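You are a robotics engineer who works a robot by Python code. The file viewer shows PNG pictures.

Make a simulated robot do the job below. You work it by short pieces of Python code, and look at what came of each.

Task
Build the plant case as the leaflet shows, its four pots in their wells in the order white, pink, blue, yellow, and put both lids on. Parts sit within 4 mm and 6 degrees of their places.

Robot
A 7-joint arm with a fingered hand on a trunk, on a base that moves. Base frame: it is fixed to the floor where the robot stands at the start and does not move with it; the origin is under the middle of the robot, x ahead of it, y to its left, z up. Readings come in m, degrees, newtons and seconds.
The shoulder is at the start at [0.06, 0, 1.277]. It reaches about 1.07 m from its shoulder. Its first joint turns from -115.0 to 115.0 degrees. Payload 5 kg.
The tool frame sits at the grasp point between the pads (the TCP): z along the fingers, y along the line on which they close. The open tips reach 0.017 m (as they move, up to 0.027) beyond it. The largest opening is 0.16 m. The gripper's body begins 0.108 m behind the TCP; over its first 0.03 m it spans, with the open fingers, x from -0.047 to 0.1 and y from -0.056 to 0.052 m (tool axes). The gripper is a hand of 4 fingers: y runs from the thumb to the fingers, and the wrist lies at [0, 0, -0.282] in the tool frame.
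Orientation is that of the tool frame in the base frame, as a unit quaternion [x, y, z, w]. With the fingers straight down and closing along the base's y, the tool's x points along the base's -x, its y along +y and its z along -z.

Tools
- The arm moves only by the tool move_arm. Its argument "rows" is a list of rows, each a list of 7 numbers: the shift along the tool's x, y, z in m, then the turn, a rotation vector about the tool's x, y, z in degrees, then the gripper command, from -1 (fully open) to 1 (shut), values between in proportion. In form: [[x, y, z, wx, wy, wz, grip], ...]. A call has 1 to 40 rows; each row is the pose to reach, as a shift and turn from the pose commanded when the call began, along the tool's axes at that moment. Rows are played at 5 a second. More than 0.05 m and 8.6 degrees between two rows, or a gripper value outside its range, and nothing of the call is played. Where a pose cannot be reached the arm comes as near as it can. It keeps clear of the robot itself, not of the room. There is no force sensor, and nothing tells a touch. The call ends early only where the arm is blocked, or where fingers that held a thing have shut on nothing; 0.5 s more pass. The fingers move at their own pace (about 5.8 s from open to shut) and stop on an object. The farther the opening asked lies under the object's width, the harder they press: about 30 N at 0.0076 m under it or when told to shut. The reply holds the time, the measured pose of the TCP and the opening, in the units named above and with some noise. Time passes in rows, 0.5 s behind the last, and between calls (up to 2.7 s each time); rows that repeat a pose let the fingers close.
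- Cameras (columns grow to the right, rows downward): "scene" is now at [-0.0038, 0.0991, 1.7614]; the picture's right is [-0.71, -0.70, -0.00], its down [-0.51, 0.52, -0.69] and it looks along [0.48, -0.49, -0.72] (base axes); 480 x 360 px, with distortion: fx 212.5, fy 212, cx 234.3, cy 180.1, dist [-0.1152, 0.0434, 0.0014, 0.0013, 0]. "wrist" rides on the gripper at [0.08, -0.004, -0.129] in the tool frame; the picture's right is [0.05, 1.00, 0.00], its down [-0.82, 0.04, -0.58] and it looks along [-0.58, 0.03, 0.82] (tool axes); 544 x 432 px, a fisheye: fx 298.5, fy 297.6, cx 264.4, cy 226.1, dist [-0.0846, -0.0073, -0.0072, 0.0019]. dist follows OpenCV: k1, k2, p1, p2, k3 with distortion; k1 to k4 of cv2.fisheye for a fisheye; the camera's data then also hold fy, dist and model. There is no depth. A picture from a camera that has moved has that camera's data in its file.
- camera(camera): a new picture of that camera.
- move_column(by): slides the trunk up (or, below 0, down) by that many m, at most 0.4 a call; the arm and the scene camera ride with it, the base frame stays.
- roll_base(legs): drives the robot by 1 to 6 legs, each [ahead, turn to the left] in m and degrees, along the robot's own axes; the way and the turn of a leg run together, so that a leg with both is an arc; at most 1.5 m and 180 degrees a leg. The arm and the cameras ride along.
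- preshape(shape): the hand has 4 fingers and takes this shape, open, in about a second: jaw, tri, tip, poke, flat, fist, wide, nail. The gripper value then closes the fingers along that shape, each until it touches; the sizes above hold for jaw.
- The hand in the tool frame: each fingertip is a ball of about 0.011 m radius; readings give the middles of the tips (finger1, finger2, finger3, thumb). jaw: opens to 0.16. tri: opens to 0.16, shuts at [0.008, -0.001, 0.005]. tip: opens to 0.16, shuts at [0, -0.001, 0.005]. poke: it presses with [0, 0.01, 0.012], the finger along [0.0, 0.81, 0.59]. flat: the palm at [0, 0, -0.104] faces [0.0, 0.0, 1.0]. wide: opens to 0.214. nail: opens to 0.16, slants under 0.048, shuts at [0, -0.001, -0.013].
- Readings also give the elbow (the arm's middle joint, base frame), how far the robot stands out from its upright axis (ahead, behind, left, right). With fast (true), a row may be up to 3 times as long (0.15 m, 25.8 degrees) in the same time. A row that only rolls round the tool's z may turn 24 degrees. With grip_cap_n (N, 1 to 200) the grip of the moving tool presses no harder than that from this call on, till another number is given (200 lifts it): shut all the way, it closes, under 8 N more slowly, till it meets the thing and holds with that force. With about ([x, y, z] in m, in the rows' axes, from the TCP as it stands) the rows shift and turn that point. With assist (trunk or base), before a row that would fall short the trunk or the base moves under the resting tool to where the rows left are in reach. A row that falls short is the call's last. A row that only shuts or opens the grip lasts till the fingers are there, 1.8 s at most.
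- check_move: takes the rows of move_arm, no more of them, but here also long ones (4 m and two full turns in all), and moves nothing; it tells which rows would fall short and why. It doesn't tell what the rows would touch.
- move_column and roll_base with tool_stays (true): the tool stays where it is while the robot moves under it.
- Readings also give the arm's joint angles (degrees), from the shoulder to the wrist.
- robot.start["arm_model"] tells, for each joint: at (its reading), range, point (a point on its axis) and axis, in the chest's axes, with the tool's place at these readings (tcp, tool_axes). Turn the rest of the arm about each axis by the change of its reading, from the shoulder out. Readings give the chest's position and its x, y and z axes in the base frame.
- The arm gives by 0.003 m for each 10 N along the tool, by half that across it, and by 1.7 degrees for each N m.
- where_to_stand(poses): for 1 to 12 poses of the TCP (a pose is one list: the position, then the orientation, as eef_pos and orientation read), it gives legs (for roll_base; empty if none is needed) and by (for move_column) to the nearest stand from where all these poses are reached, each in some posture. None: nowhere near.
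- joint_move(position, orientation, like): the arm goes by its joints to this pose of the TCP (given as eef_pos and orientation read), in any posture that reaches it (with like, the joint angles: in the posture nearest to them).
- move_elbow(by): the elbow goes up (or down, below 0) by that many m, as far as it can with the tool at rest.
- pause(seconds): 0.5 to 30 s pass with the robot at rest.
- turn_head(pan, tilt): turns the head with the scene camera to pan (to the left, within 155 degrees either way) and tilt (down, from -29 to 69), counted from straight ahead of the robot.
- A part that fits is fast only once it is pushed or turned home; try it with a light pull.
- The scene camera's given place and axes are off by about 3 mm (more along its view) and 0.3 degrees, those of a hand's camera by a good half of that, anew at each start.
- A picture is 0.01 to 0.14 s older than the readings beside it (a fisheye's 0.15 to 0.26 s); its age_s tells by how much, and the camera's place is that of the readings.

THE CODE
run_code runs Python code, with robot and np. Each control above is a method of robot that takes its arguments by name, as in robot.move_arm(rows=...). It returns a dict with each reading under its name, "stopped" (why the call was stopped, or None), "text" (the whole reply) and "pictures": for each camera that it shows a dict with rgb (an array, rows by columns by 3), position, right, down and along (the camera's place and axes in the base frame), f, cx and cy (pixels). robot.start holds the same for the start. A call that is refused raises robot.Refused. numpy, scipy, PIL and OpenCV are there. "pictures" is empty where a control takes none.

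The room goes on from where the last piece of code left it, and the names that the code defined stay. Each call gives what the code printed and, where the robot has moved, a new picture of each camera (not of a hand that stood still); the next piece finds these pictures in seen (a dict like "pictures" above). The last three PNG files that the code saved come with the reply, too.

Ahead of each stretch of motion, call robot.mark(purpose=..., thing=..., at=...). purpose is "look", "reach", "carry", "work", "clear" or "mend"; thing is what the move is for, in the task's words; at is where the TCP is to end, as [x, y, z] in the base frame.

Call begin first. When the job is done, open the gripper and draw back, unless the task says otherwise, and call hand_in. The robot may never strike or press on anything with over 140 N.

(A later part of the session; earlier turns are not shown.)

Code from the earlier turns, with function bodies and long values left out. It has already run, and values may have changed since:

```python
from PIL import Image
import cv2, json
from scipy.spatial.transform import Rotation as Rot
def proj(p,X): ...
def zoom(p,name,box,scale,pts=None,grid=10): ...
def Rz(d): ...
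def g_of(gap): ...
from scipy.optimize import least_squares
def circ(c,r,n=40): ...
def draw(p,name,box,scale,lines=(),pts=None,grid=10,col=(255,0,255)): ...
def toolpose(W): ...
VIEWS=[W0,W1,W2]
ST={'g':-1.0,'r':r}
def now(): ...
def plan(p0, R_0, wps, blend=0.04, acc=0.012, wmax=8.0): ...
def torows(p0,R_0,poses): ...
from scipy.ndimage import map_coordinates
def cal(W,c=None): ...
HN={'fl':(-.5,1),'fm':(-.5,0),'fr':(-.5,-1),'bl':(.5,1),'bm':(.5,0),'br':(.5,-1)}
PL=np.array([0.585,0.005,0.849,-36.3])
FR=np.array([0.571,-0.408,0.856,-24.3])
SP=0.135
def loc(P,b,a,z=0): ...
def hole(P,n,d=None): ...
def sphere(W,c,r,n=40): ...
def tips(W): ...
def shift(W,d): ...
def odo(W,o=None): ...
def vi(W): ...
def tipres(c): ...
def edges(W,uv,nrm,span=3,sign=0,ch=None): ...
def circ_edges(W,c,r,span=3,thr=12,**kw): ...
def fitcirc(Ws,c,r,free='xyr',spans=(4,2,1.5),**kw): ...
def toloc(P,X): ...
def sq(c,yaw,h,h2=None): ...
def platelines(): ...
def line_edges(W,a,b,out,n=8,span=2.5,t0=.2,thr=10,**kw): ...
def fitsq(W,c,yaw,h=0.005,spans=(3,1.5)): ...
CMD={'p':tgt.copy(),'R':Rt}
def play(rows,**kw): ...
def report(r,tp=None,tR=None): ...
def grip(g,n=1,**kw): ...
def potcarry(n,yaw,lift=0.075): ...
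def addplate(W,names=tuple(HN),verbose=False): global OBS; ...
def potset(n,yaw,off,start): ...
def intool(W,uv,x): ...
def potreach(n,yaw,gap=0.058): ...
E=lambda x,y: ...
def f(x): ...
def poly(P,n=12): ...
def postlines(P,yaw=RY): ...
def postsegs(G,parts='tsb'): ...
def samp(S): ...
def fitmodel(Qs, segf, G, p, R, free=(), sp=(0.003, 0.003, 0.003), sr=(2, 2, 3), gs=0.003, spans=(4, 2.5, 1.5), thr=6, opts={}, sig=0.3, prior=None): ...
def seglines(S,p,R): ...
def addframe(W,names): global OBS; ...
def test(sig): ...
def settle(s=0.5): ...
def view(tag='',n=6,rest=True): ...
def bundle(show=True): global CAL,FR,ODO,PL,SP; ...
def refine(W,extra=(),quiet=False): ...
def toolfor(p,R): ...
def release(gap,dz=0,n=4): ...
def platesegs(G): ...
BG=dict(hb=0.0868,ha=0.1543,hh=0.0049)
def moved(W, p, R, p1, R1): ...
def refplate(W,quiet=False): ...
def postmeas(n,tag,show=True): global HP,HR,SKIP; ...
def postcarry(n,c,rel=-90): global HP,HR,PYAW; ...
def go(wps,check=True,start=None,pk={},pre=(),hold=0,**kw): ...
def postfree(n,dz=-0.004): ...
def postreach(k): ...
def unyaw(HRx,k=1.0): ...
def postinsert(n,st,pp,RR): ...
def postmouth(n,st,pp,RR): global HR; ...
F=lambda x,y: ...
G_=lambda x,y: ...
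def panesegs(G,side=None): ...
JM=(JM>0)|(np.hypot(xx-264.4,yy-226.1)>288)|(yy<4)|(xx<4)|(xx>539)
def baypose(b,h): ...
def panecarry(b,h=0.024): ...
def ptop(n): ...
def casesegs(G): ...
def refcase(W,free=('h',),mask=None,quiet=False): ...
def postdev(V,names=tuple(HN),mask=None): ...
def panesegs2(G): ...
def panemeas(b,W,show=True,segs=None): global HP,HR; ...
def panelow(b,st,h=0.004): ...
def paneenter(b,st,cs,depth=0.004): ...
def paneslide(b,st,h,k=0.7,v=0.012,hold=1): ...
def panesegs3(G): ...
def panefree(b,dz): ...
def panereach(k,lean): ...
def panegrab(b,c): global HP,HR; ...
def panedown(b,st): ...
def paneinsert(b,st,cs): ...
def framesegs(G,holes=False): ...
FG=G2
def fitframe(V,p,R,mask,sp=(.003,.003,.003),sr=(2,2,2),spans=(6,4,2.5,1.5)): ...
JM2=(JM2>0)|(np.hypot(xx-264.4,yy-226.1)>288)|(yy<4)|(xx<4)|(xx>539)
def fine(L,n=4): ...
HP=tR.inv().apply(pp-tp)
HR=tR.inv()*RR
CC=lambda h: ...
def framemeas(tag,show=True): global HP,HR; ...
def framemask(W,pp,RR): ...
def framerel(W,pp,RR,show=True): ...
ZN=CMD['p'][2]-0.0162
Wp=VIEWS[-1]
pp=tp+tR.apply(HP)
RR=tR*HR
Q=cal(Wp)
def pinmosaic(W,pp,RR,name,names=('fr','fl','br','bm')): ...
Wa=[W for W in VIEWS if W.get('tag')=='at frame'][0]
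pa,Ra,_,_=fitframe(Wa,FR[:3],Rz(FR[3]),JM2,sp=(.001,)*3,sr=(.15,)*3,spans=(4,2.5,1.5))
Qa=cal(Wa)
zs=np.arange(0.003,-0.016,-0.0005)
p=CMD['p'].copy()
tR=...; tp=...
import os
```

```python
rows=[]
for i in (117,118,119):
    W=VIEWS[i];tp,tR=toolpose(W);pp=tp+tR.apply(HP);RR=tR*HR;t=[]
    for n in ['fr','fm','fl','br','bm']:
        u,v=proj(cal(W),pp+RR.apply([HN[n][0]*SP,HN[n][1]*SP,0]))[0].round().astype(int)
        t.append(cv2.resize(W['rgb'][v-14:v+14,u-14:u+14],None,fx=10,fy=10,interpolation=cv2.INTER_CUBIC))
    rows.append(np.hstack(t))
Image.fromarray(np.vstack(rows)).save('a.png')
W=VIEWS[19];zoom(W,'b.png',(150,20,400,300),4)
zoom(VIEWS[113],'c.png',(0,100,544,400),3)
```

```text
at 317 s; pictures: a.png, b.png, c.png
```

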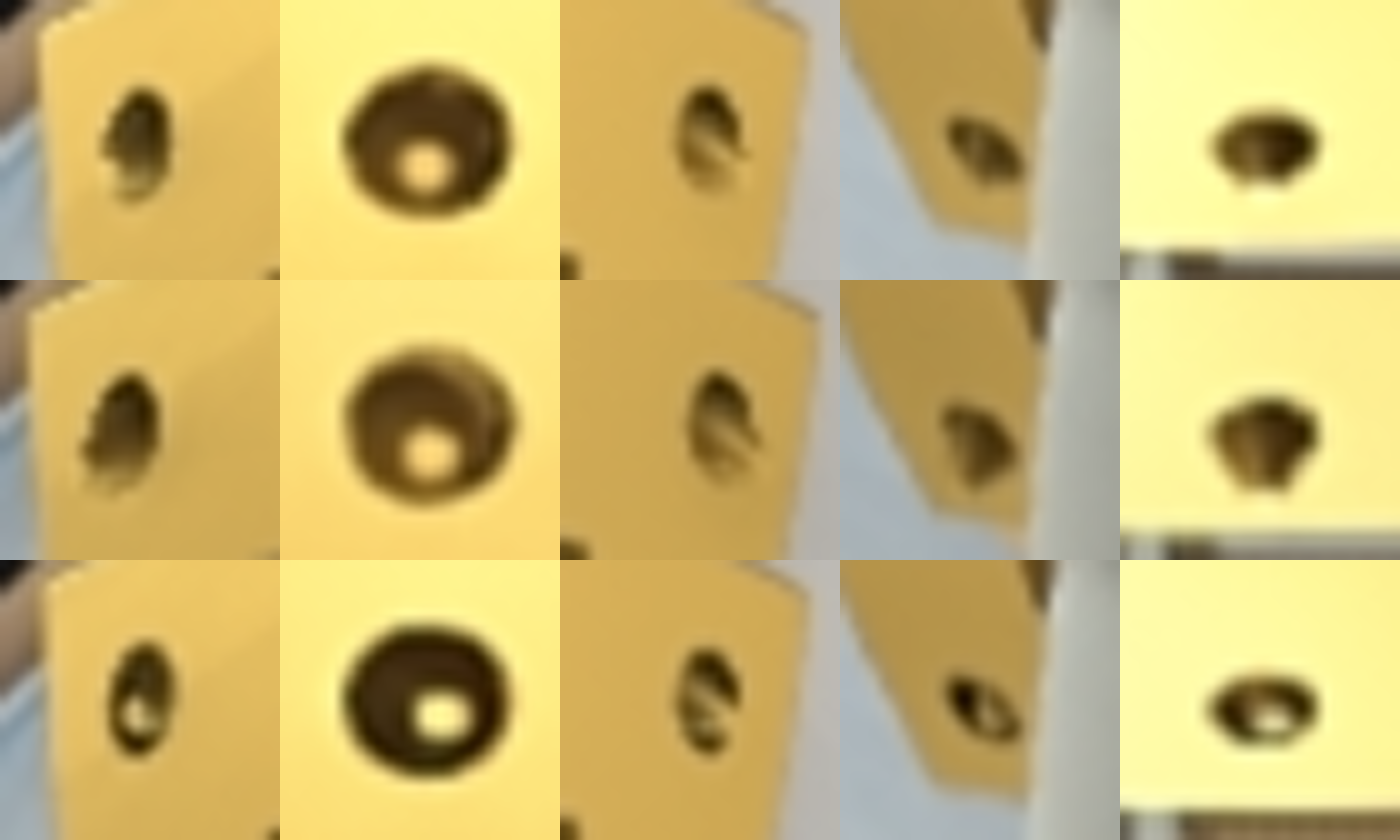

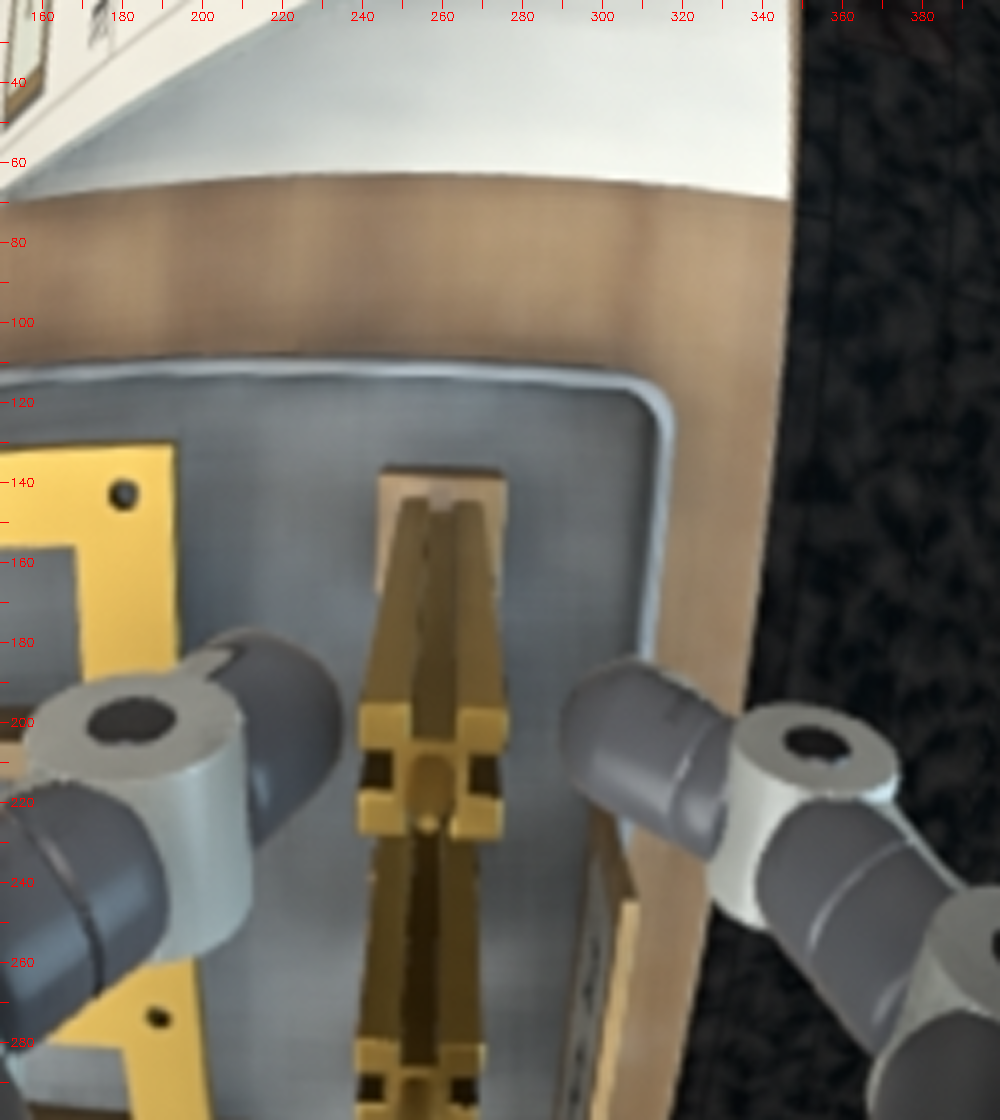

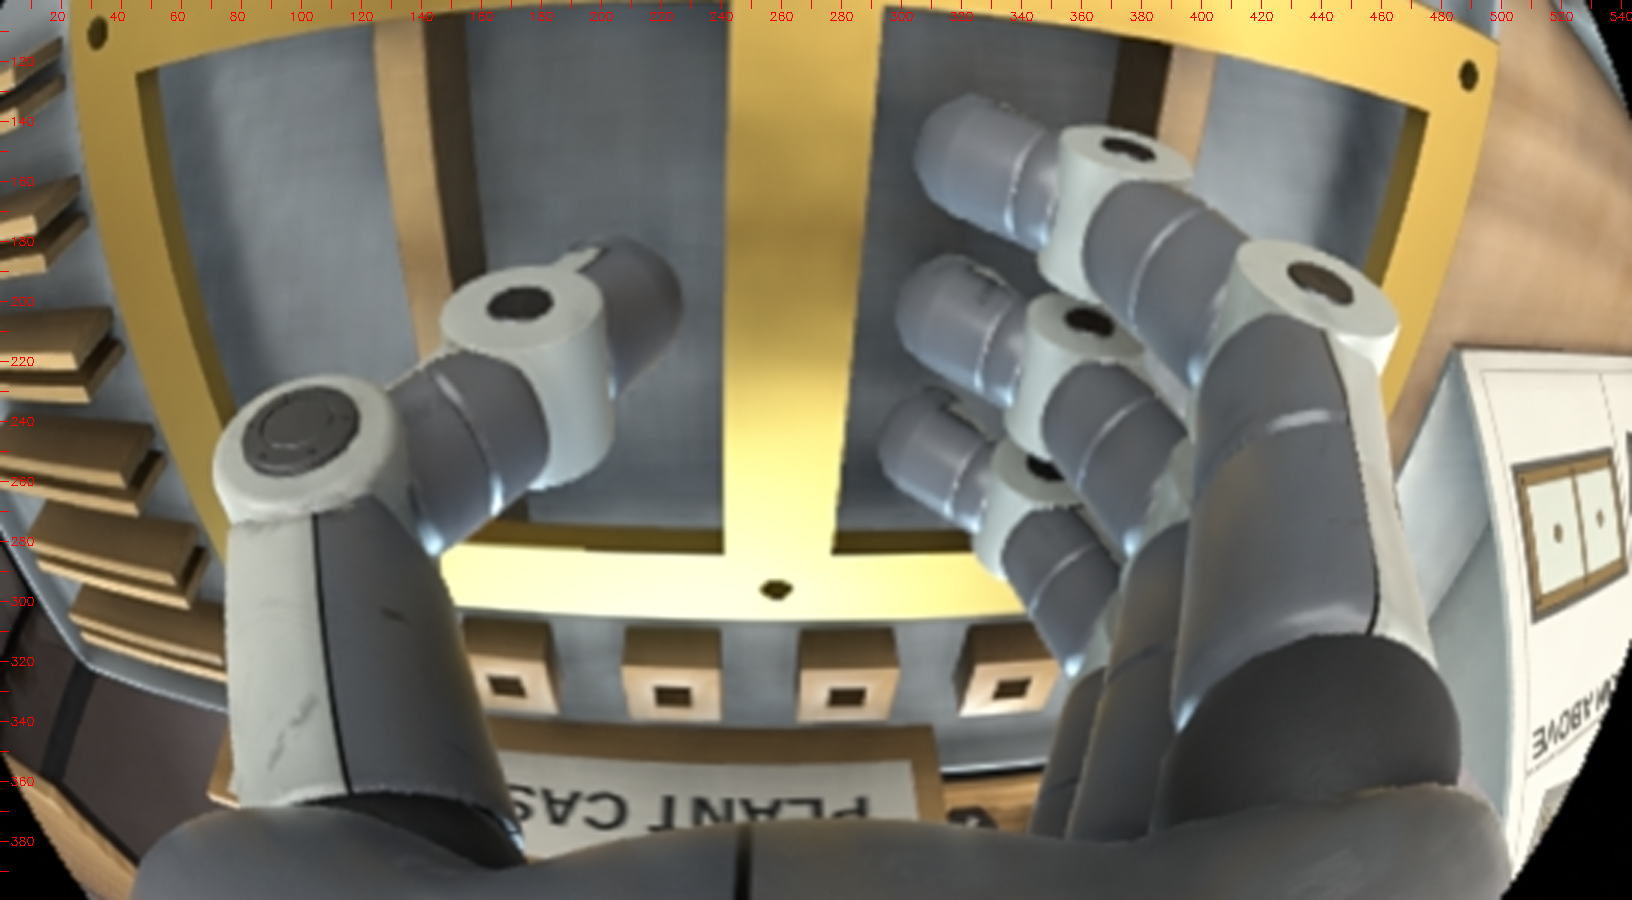

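```python
FT=0.0078
p=CMD['p'].copy()-Rz(PL[3]).apply([0.0002,0,0]);R=CMD['R']
up=p.copy();up[2]=ZN+0.0165; mid=p.copy();mid[2]=ZN+0.001; dn=p.copy();dn[2]=ZN-0.0145
robot.mark(purpose='work',thing='top frame',at=[float(mid[0]),float(mid[1]),float(ZN)])
go([dict(p=up,R=R,g=1.0,v=0.03)],hold=1)
st,E_=framerel(*framemeas('frame clear'),show=False)
if max(np.hypot(e[0],e[1]) for e in E_.values())<1.3:
    go([dict(p=mid,R=R,g=1.0,v=0.025),dict(p=dn,R=R,g=1.0,v=0.015)],hold=3)
    st,E_=framerel(*framemeas('frame pressed2'))
```

```text
t 317.5 tcp [0.5862 0.0065 0.9965] gap 0.0194 cam-cmd [ 0.8 -0.3  0.3] eef-cmd [-1.1 -0.9  0.6] deg [-0.08  0.13  0.03] J [-29.  51.  46.  98. -60.  57. -18.] chest z 1.2777 
HP [-0.9 -1.3  1.3] {'h': (48, 0.23, 0.26), 'i': (55, 0.35, 0.38), 'o': (74, 0.54, 0.54), 'sd': array([0.03, 0.05, 0.05, 0.03, 0.04, 0.02])}
plate [ 0.3 -1.5 -0.5] [-0.05 -0.01  0.05] {'e': (184, -0.01, 0.12), 'sd': array([0.04, 0.13, 0.14, 0.08, 0.07, 0.03])}
{'fl': array([-1. ,  0.4, 16.5]), 'fm': array([-0.1,  0.3, 16.6]), 'fr': array([ 0.9,  0.4, 16.8]), 'bl': array([-1.1,  1. , 15.9]), 'bm': array([ 0.1,  1.3, 16.1]), 'br': array([ 1.2,  0.8, 16.2])}
rot [-0.07  0.22  0.37] true-cmd [0.5 1.1 0.8]
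at 317 s; pictures: scene, wrist
```

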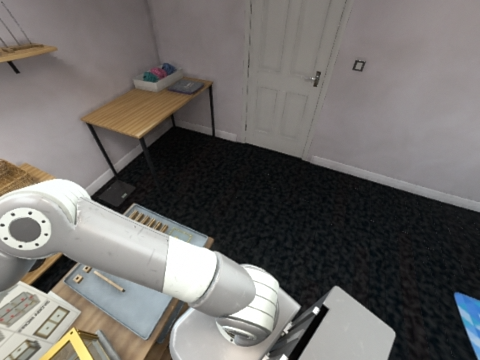

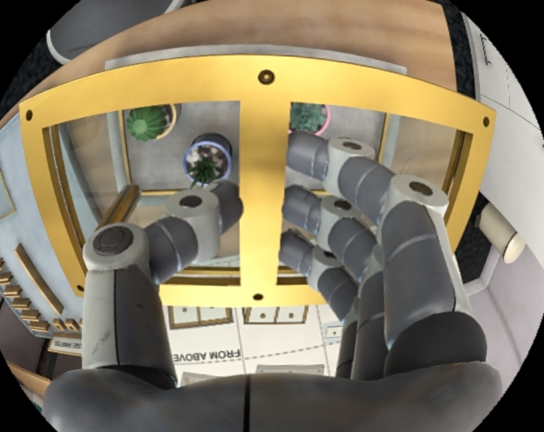

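```python
p=CMD['p'].copy()-Rz(PL[3]).apply([0,0.0005,0]);R=Rz(-0.3)*CMD['R']
a_=p.copy();a_[2]=ZN+0.014; mid=p.copy();mid[2]=ZN+0.001; dn=p.copy();dn[2]=ZN-0.0145
go([dict(p=a_,R=R,g=1.0,v=0.02),dict(p=mid,R=R,g=1.0,v=0.02),dict(p=dn,R=R,g=1.0,v=0.015)],hold=3)
st,E_=framerel(*framemeas('frame pressed2'))
```

```text
t 319.1 tcp [0.5829 0.0055 0.9636] gap 0.0063 cam-cmd [-2.2 -0.9 -1.6] eef-cmd [-2.7 -2.1 -1.9] deg [-0.06  0.15  0.35] J [-31.  54.  44.  98. -61.  54. -15.] chest z 1.2777 
HP [-2.2  2.3  4.3] {'h': (1, 0.8, 0.8), 'i': (11, 0.02, 0.24), 'o': (50, 0.0, 0.07), 'sd': array([0.03, 0.06, 0.13, 0.07, 0.11, 0.02])}
plate [-0.7 -0.6 -0.8] [-0.02 -0.01  0.07] {'e': (176, -0.0, 0.09), 'sd': array([0.04, 0.16, 0.14, 0.08, 0.07, 0.02])}
{'fl': array([  0.7,   1.9, -16. ]), 'fm': array([  0.2,   1.8, -15.2]), 'fr': array([ -0. ,   1.9, -14.4]), 'bl': array([  0.4,   1.2, -23.7]), 'bm': array([  0.3,   1.5, -22.9]), 'br': array([  0. ,   1. , -22.1])}
rot [-0.34  3.24 -0.18] true-cmd [-1.4 -0.4 -0.8]
at 319 s; pictures: scene, wrist, a.png, b.png
```

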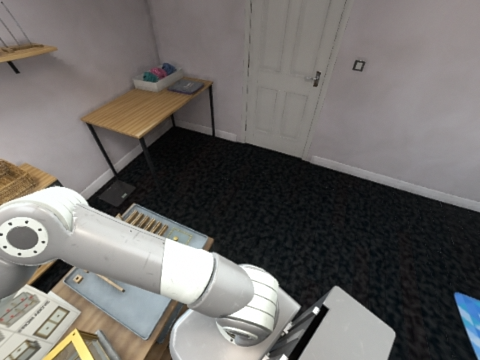

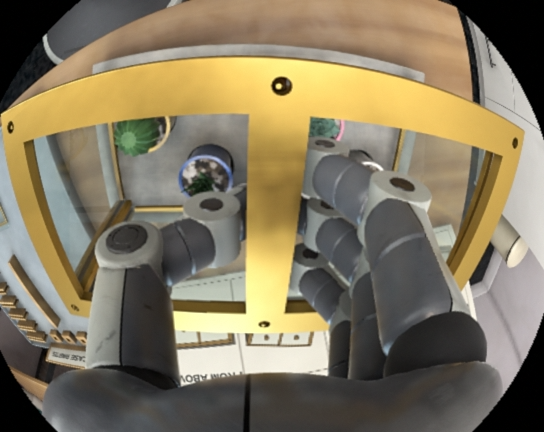

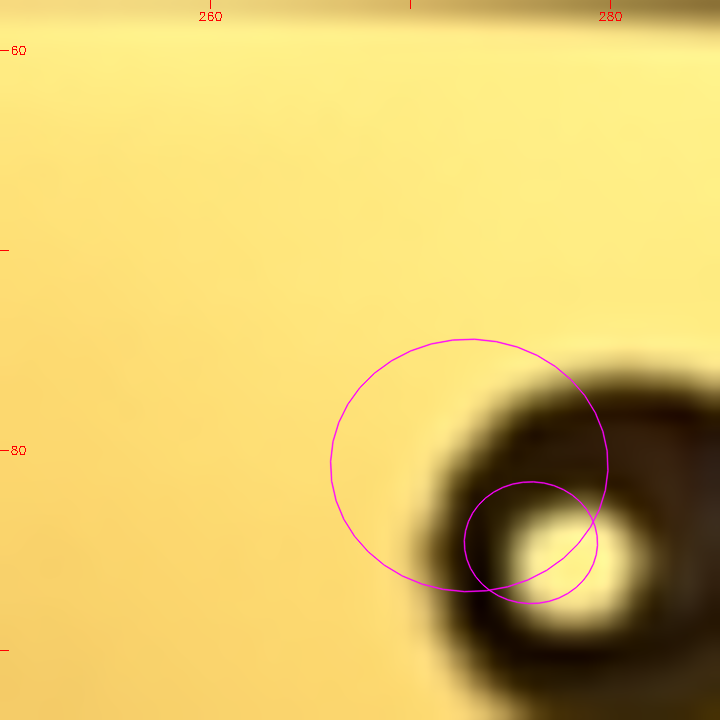

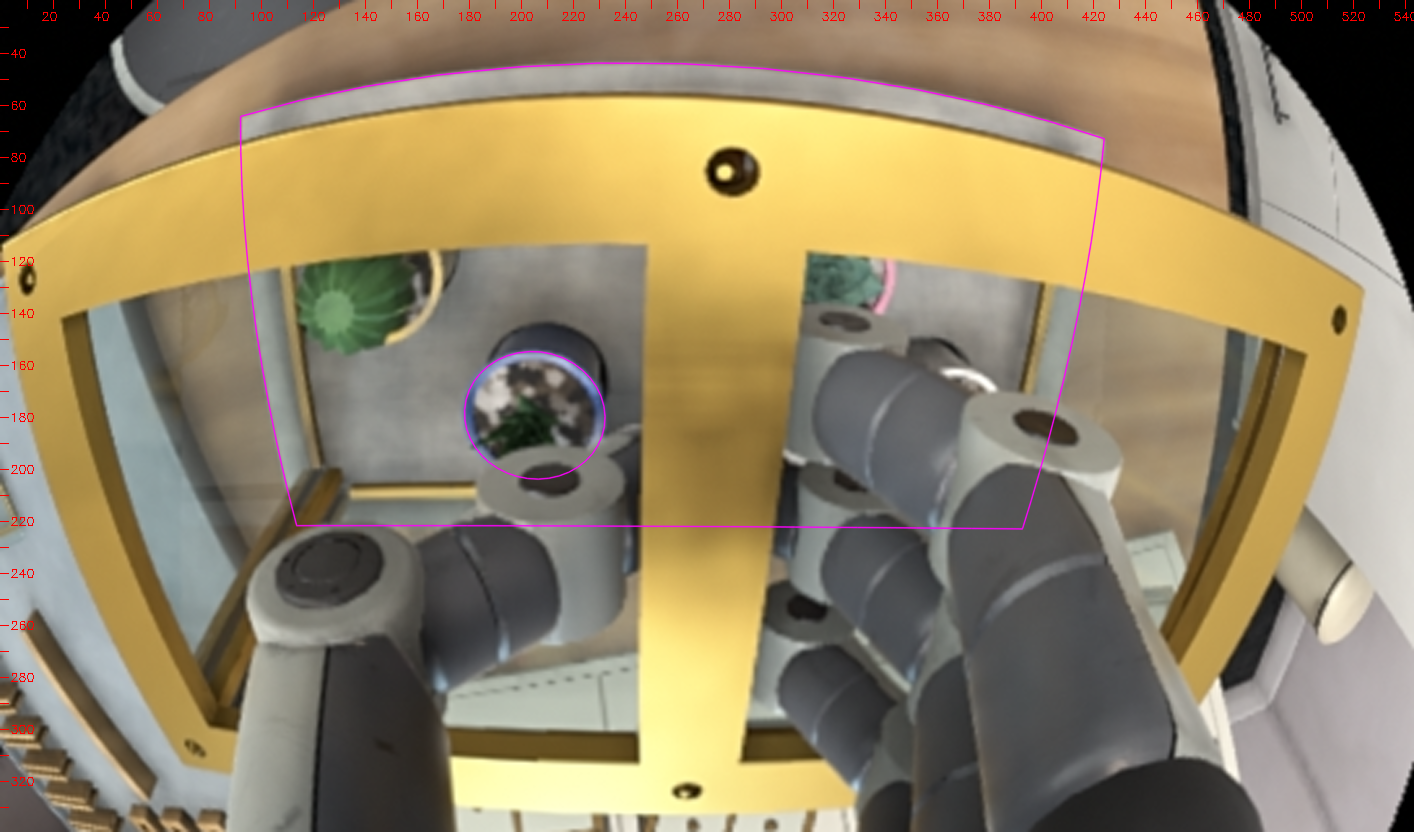

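```python
W=view('frame slipped');tp,tR=toolpose(W);print(ST['r']['fingertips'])
px={'fr':(10,126.5),'fm':(281.3,85.5),'fl':(514.5,142.5),'br':(74.3,307),'bm':(263.7,324)}
Q=cal(W)
def f(x): 
    RR=Rz(PL[3])*Rot.from_rotvec(x[3:],degrees=True)
    return np.concatenate([proj(Q,x[:3]+RR.apply([HN[n][0]*SP,HN[n][1]*SP,0]))[0]-px[n] for n in px])
s=least_squares(f,np.r_[PL[0],PL[1],0.985,0,0,0],x_scale=[.001]*3+[.3]*3);print(s.x,np.abs(s.fun).max())
HP=tR.inv().apply(s.x[:3]-tp);HR=tR.inv()*Rz(PL[3])*Rot.from_rotvec(s.x[3:],degrees=True)
st,E_=framerel(*framemeas('frame slipped2'))
```

```text
[[0.0304, 0.0027, 0.0021], [0.0, 0.0101, 0.0041], [-0.0306, 0.0043, 0.0031], [-0.0011, -0.0079, -0.0008]]
[ 0.5853  0.0064  0.9862  0.7412  1.5396 -0.055 ] 0.18342918842989775
HP [ -1.4   3.5 -22.5] {'h': (47, 0.32, 0.32), 'i': (63, 0.36, 0.36), 'o': (51, 0.21, 0.25), 'sd': array([0.03, 0.04, 0.04, 0.03, 0.04, 0.02])}
plate [-0.7 -0.6 -0.8] [-0.01 -0.01  0.08] {'e': (172, 0.0, 0.09), 'sd': array([0.04, 0.16, 0.15, 0.08, 0.08, 0.03])}
{'fl': array([ 0.1,  1.7, 11.4]), 'fm': array([-0.3,  1.6,  9.7]), 'fr': array([-0.4,  1.7,  7.9]), 'bl': array([-0. ,  1.1,  7.5]), 'bm': array([-0. ,  1.4,  5.7]), 'br': array([-0.2,  1. ,  3.9])}
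rot [ 0.76  1.68 -0.13] true-cmd [-1.5 -0.4 -0.9]
at 319 s; pictures: a.png, b.png
```

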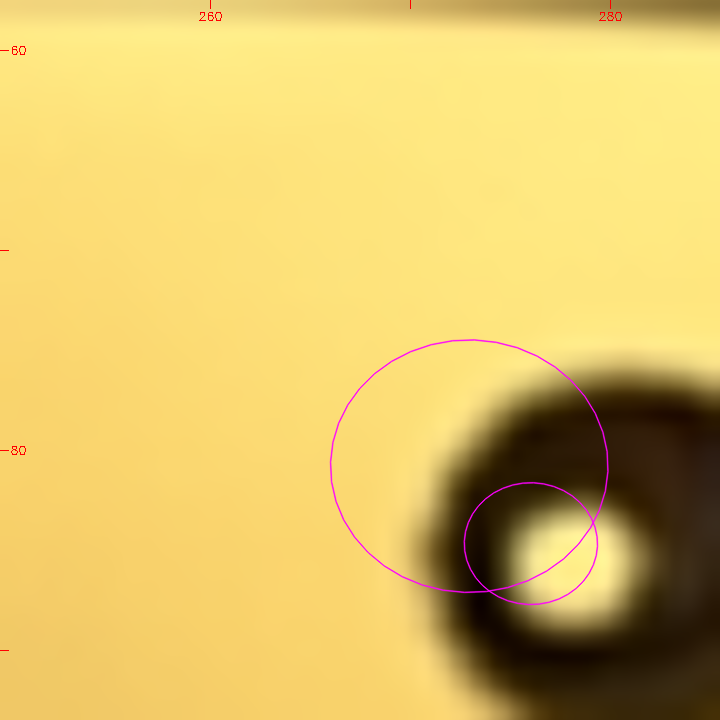

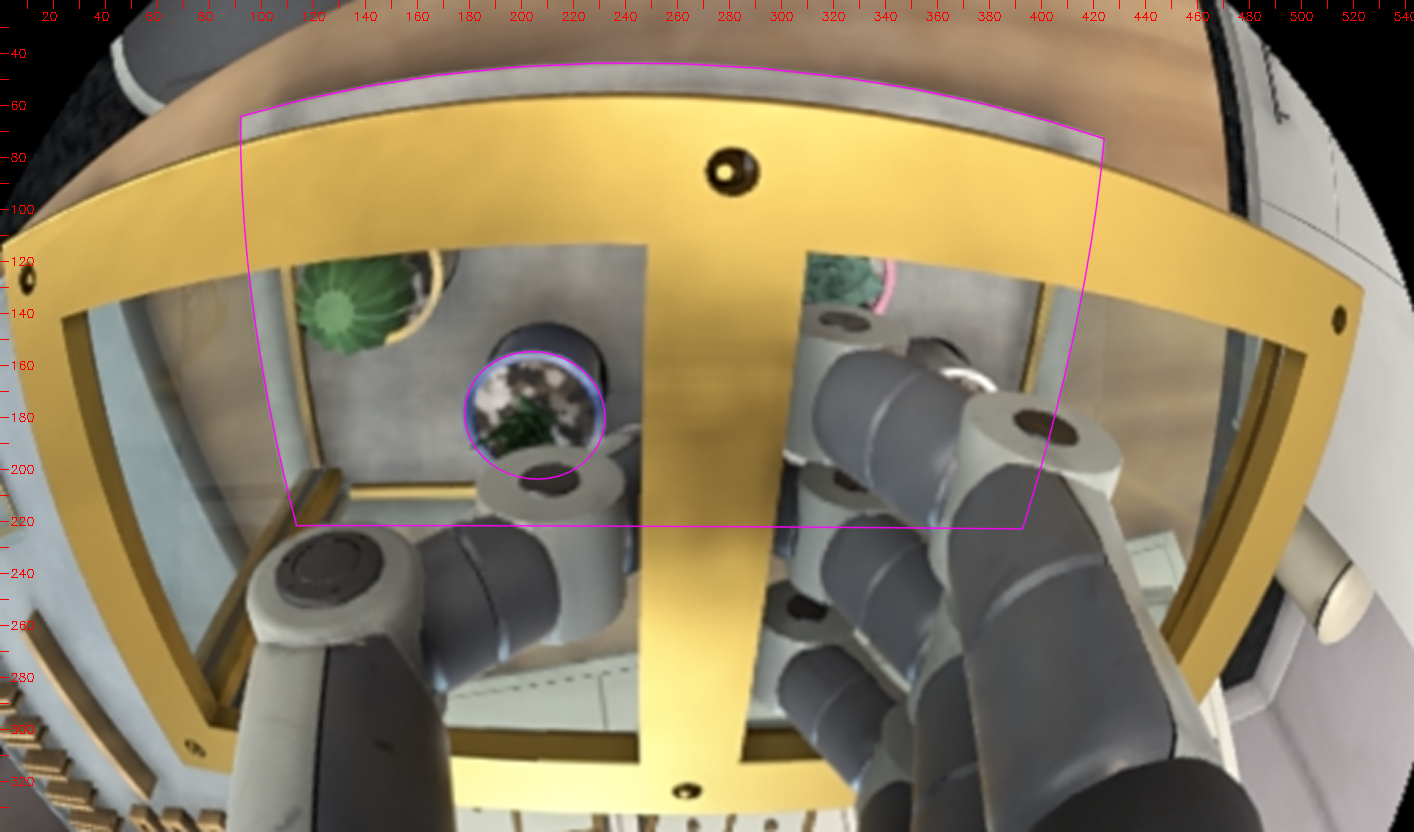

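```python
robot.mark(purpose='mend',thing='top frame',at=list(map(float,CMD['p'])))
p0,R_0=CMD['p'].copy(),CMD['R']
r=play(torows(p0,R_0,[(p0,R_0,g_of(g)) for g in (0.006,0.012,0.016,0.020,0.025,0.030,0.035,0.040,0.040)]));report(r)
W=view('frame let down');tp,tR=toolpose(W)
HP=tR.inv().apply(loc(PL,0,0,0.1335)-tp);HR=tR.inv()*Rz(PL[3])
st,E_=framerel(*framemeas('frame let down2'))
```

```text
t 321.8 tcp [0.583  0.0083 0.9663] gap 0.0406 cam-cmd [-2.1  2.   1.1] eef-cmd [-2.5  1.1  0.7] deg [0.02 0.02 0.34] J [-31.  54.  44.  98. -61.  54. -15.] chest z 1.2778 
HP [ -2.5   1.4 -13.9] {'h': (38, 0.25, 0.3), 'i': (62, 0.53, 0.53), 'o': (70, 0.29, 0.31), 'sd': array([0.03, 0.04, 0.05, 0.03, 0.04, 0.02])}
plate [-0.6  0.3 -0. ] [-0.02 -0.02  0.04] {'e': (174, -0.0, 0.1), 'sd': array([0.04, 0.16, 0.14, 0.08, 0.07, 0.02])}
{'fl': array([0.2, 1.6, 0.9]), 'fm': array([-0.1,  1.4,  0.9]), 'fr': array([-0.2,  1.5,  1. ]), 'bl': array([0.1, 1. , 1. ]), 'bm': array([0.2, 1.3, 1. ]), 'br': array([0.1, 0.9, 1. ])}
rot [-0.01 -0.02 -0.1 ] true-cmd [-1.4  1.6  1.1]
at 322 s; pictures: scene, wrist, a.png, b.png
```

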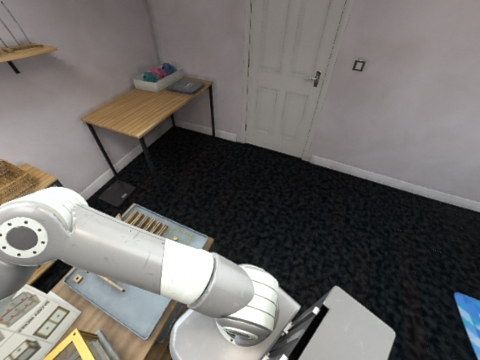

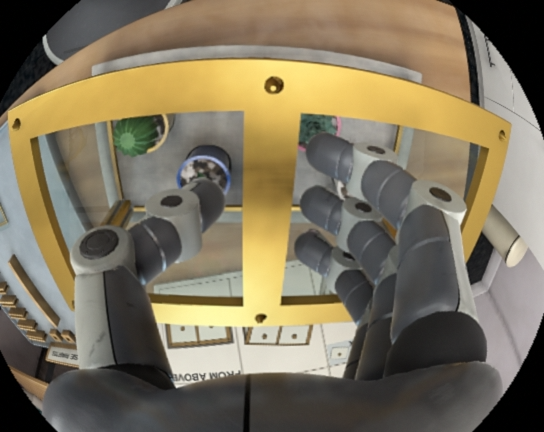

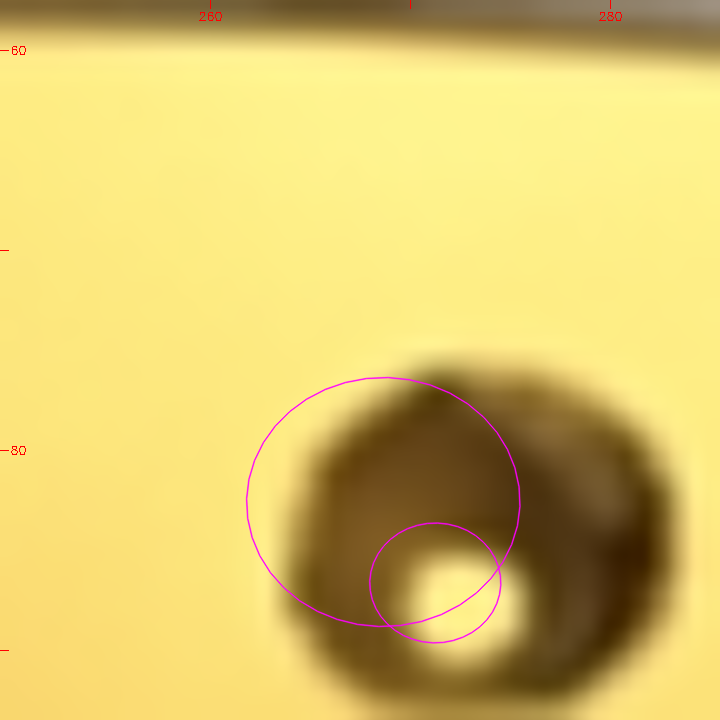

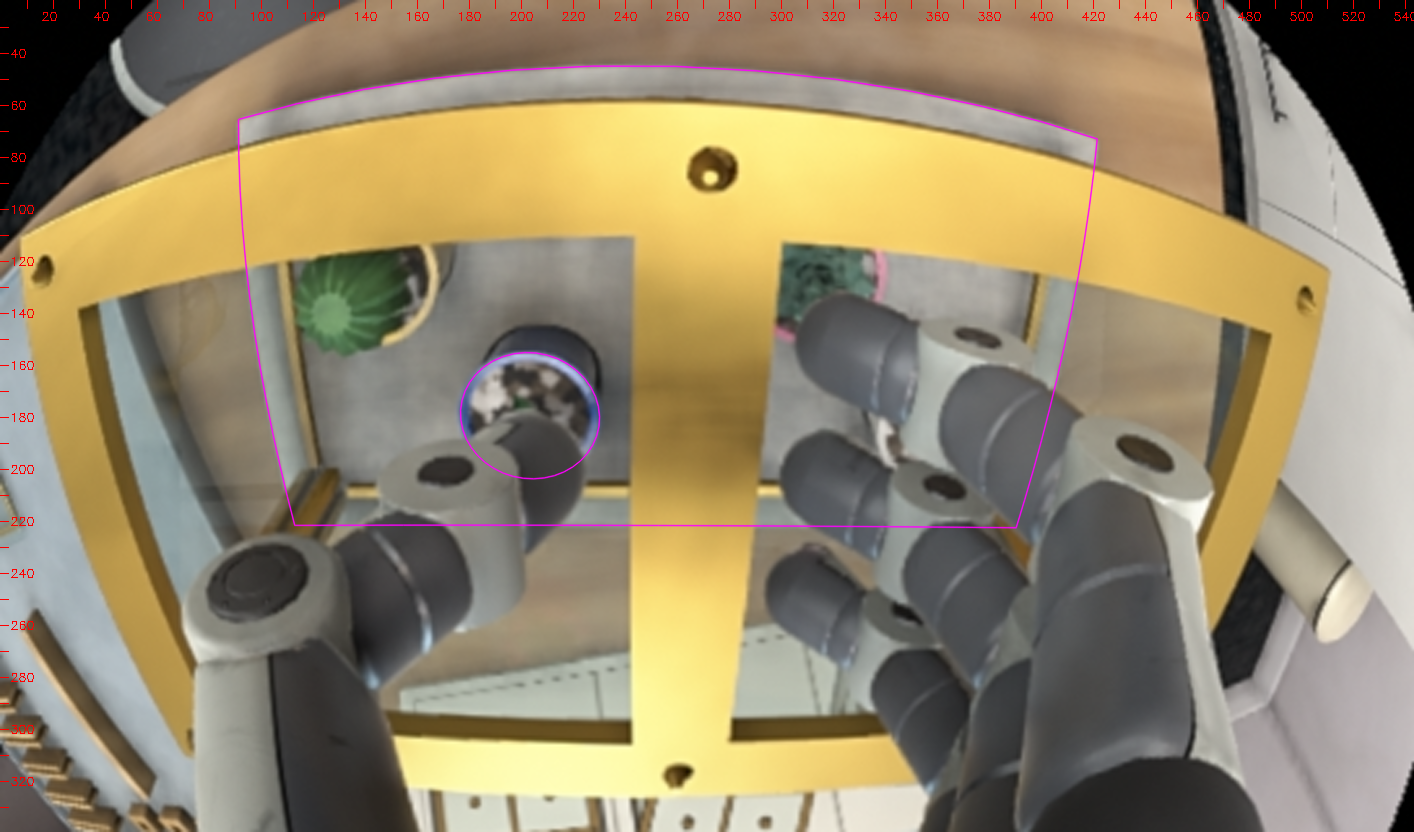

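```python
rows=[]
for i in (118,len(VIEWS)-1):
    W=VIEWS[i];tp,tR=toolpose(W)
    pp,RR,_,info=fitframe(W,loc(PL,0,0,0.1335),Rz(PL[3]),JM|JM2)
    Q=cal(W);Q['mask']=framemask(W,pp,RR)|JM|JM2
    # plate fitted with the frame's orientation
    p2,R2,G2,inf2=fitmodel([Q],lambda G:[(a,b,o,n*4,.005,k) for a,b,o,n,t,k in platesegs(G)],BG,pp-RR.apply([0,0,0.1335]),RR,sp=(.003,.003,.003),sr=(.01,.01,.3),spans=(4,2,1.5),opts={'e':dict(sign=-1,ch=[0,.4,.9])},thr=6,sig=0.4)
    print(i,'frame over plate',np.round(RR.inv().apply(pp-p2)*1000,2),np.round((R2.inv()*RR).as_rotvec(degrees=True),2),inf2['e'])
    t=[]
    for n in ['fr','fm','fl','bm']:
        c=pp+RR.apply([HN[n][0]*SP,HN[n][1]*SP,0]);u,v=proj(Q,c)[0].round().astype(int)
        draw(Q,'t.png',(u-12,v-12,u+12,v+12),14,[circ(c,0.0032),circ(c+[0,0,0.005],0.001)],grid=0);t.append(np.array(Image.open('t.png')))
    rows.append(np.hstack(t))
os.remove('t.png')
Image.fromarray(np.vstack(rows)).save('a.png')
L0=[np.array([0.357,-0.396,0.83]),np.array([0.341,-0.554,0.83])]
for k in (0,1):
    c=[]
    for i,W in enumerate(VIEWS):
        uv=proj(W,L0[k])[0];d=np.linalg.norm(L0[k]-W['position'])
        if 20<uv[0]<524 and 10<uv[1]<370 and not (JM|JM2)[int(uv[1]),int(uv[0])]: c.append((round(d,2),i,W.get('tag'),tuple(uv.round().astype(int).tolist())))
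    print(sorted(c)[:14])
Image.fromarray(np.vstack([np.hstack([VIEWS[i]['rgb'] for i in (2,65,66)]),np.hstack([VIEWS[i]['rgb'] for i in (78,15,58)])])).save('b.png')
```

```text
118 frame over plate [  0.04   0.79 134.33] [ 0.    0.   -0.08] (179, 0.0, 0.1)
125 frame over plate [  0.21   1.08 134.27] [-0.    0.   -0.11] (174, -0.0, 0.1)
[(np.float64(0.19), 15, 'at yellow', (103, 55)), (np.float64(0.26), 4, 'at white', (30, 175)), (np.float64(0.26), 5, 'white gripped', (30, 174)), (np.float64(0.29), 12, 'at blue', (38, 234)), (np.float64(0.32), 3, 'above white', (79, 134)), (np.float64(0.44), 44, 'at post4', (21, 199)), (np.float64(0.46), 36, 'at post3', (28, 230)), (np.float64(0.47), 29, 'at post2', (37, 261)), (np.float64(0.48), 53, 'mouth', (244, 356)), (np.float64(0.49), 52, 'hover br', (243, 352)), (np.float64(0.5), 19, 'at post1', (45, 285)), (np.float64(0.5), 20, 'post1 gripped', (46, 285)), (np.float64(0.5), 60, 'mouth', (329, 353)), (np.float64(0.5), 61, 'half', (328, 357))]
[(np.float64(0.27), 66, 'at pane1', (150, 139)), (np.float64(0.27), 67, 'pane1 gripped', (151, 141)), (np.float64(0.28), 78, 'at pane2', (110, 144)), (np.float64(0.28), 79, 'gripped', (108, 148)), (np.float64(0.3), 65, 'above pane1', (160, 132)), (np.float64(0.3), 85, 'at pane3', (76, 154)), (np.float64(0.3), 86, 'gripped', (73, 152)), (np.float64(0.32), 92, 'at pane4', (47, 156)), (np.float64(0.32), 93, 'gripped', (46, 157)), (np.float64(0.34), 99, 'at pane5', (25, 163)), (np.float64(0.34), 100, 'gripped', (24, 164)), (np.float64(0.36), 9, 'at pink', (21, 263)), (np.float64(0.4), 2, None, (184, 52)), (np.float64(0.42), 12, 'at blue', (36, 308))]
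at 322 s; pictures: a.png, b.png
```

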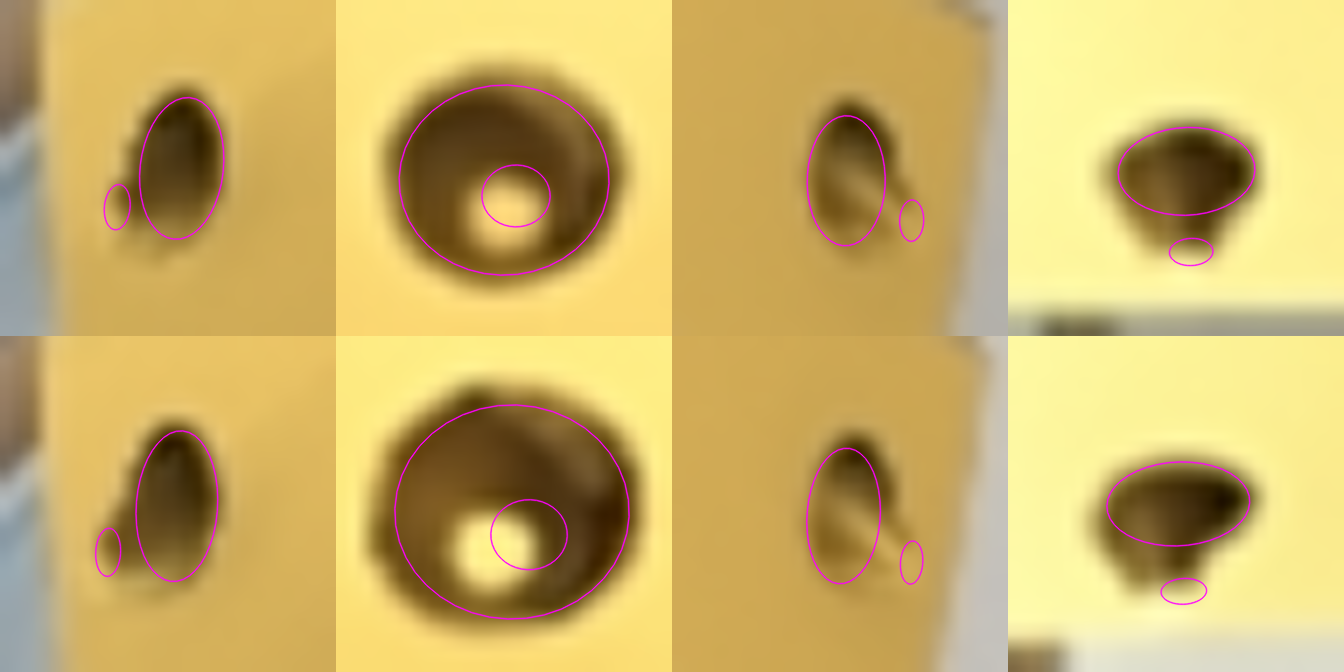

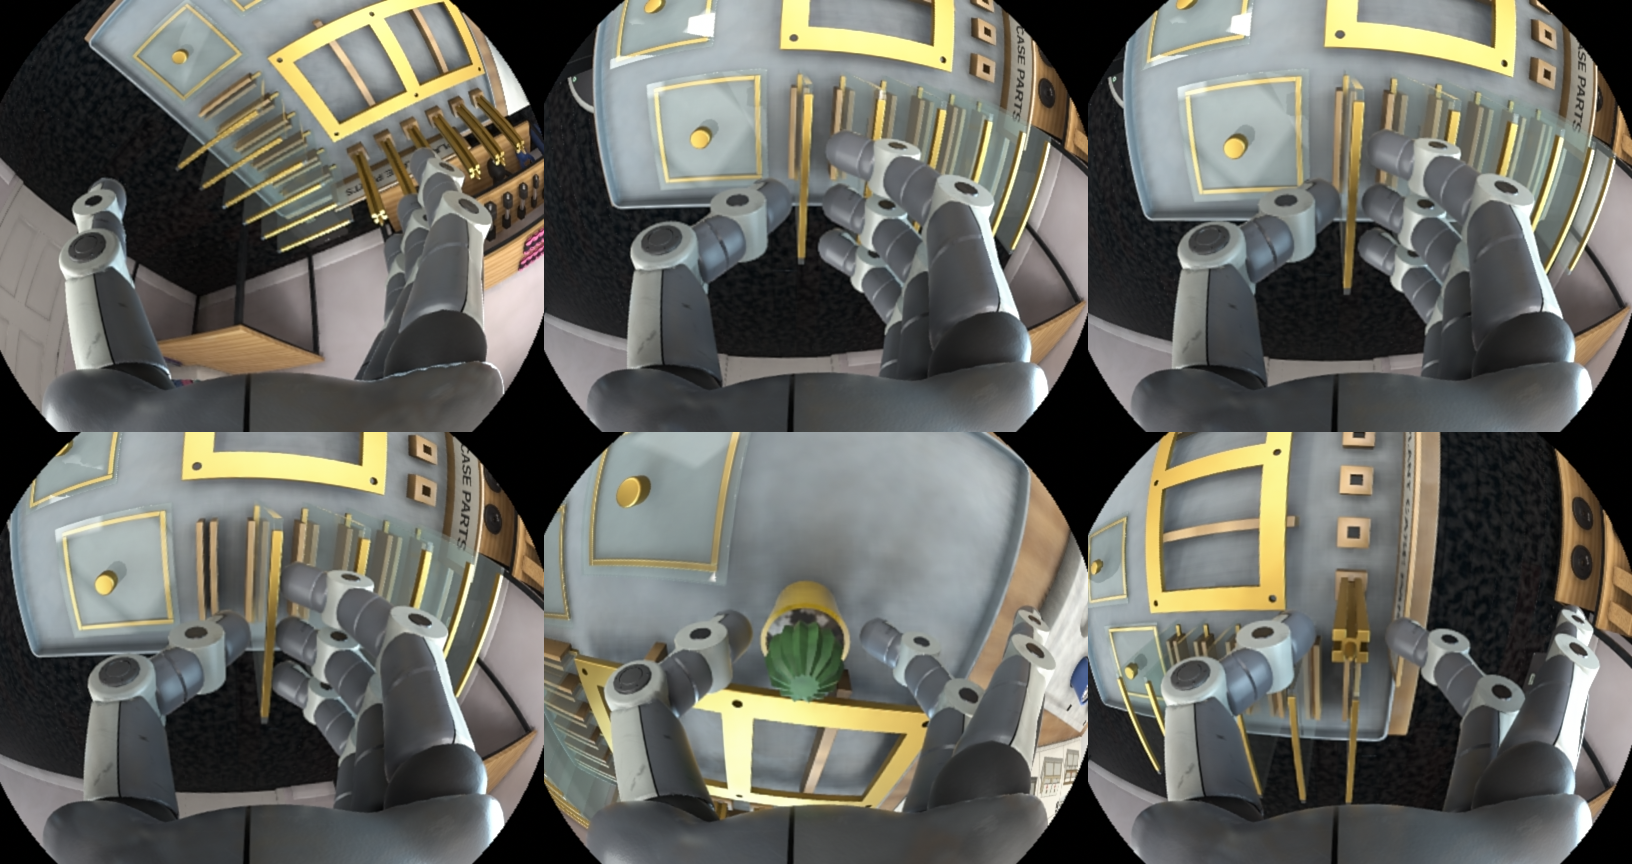

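```python
zoom(VIEWS[15],'a.png',(20,0,220,170),6)
zoom(VIEWS[66],'b.png',(80,60,240,215),7)
zoom(VIEWS[85],'c.png',(20,70,170,215),7)
```

```text
at 322 s; pictures: a.png, b.png, c.png
```

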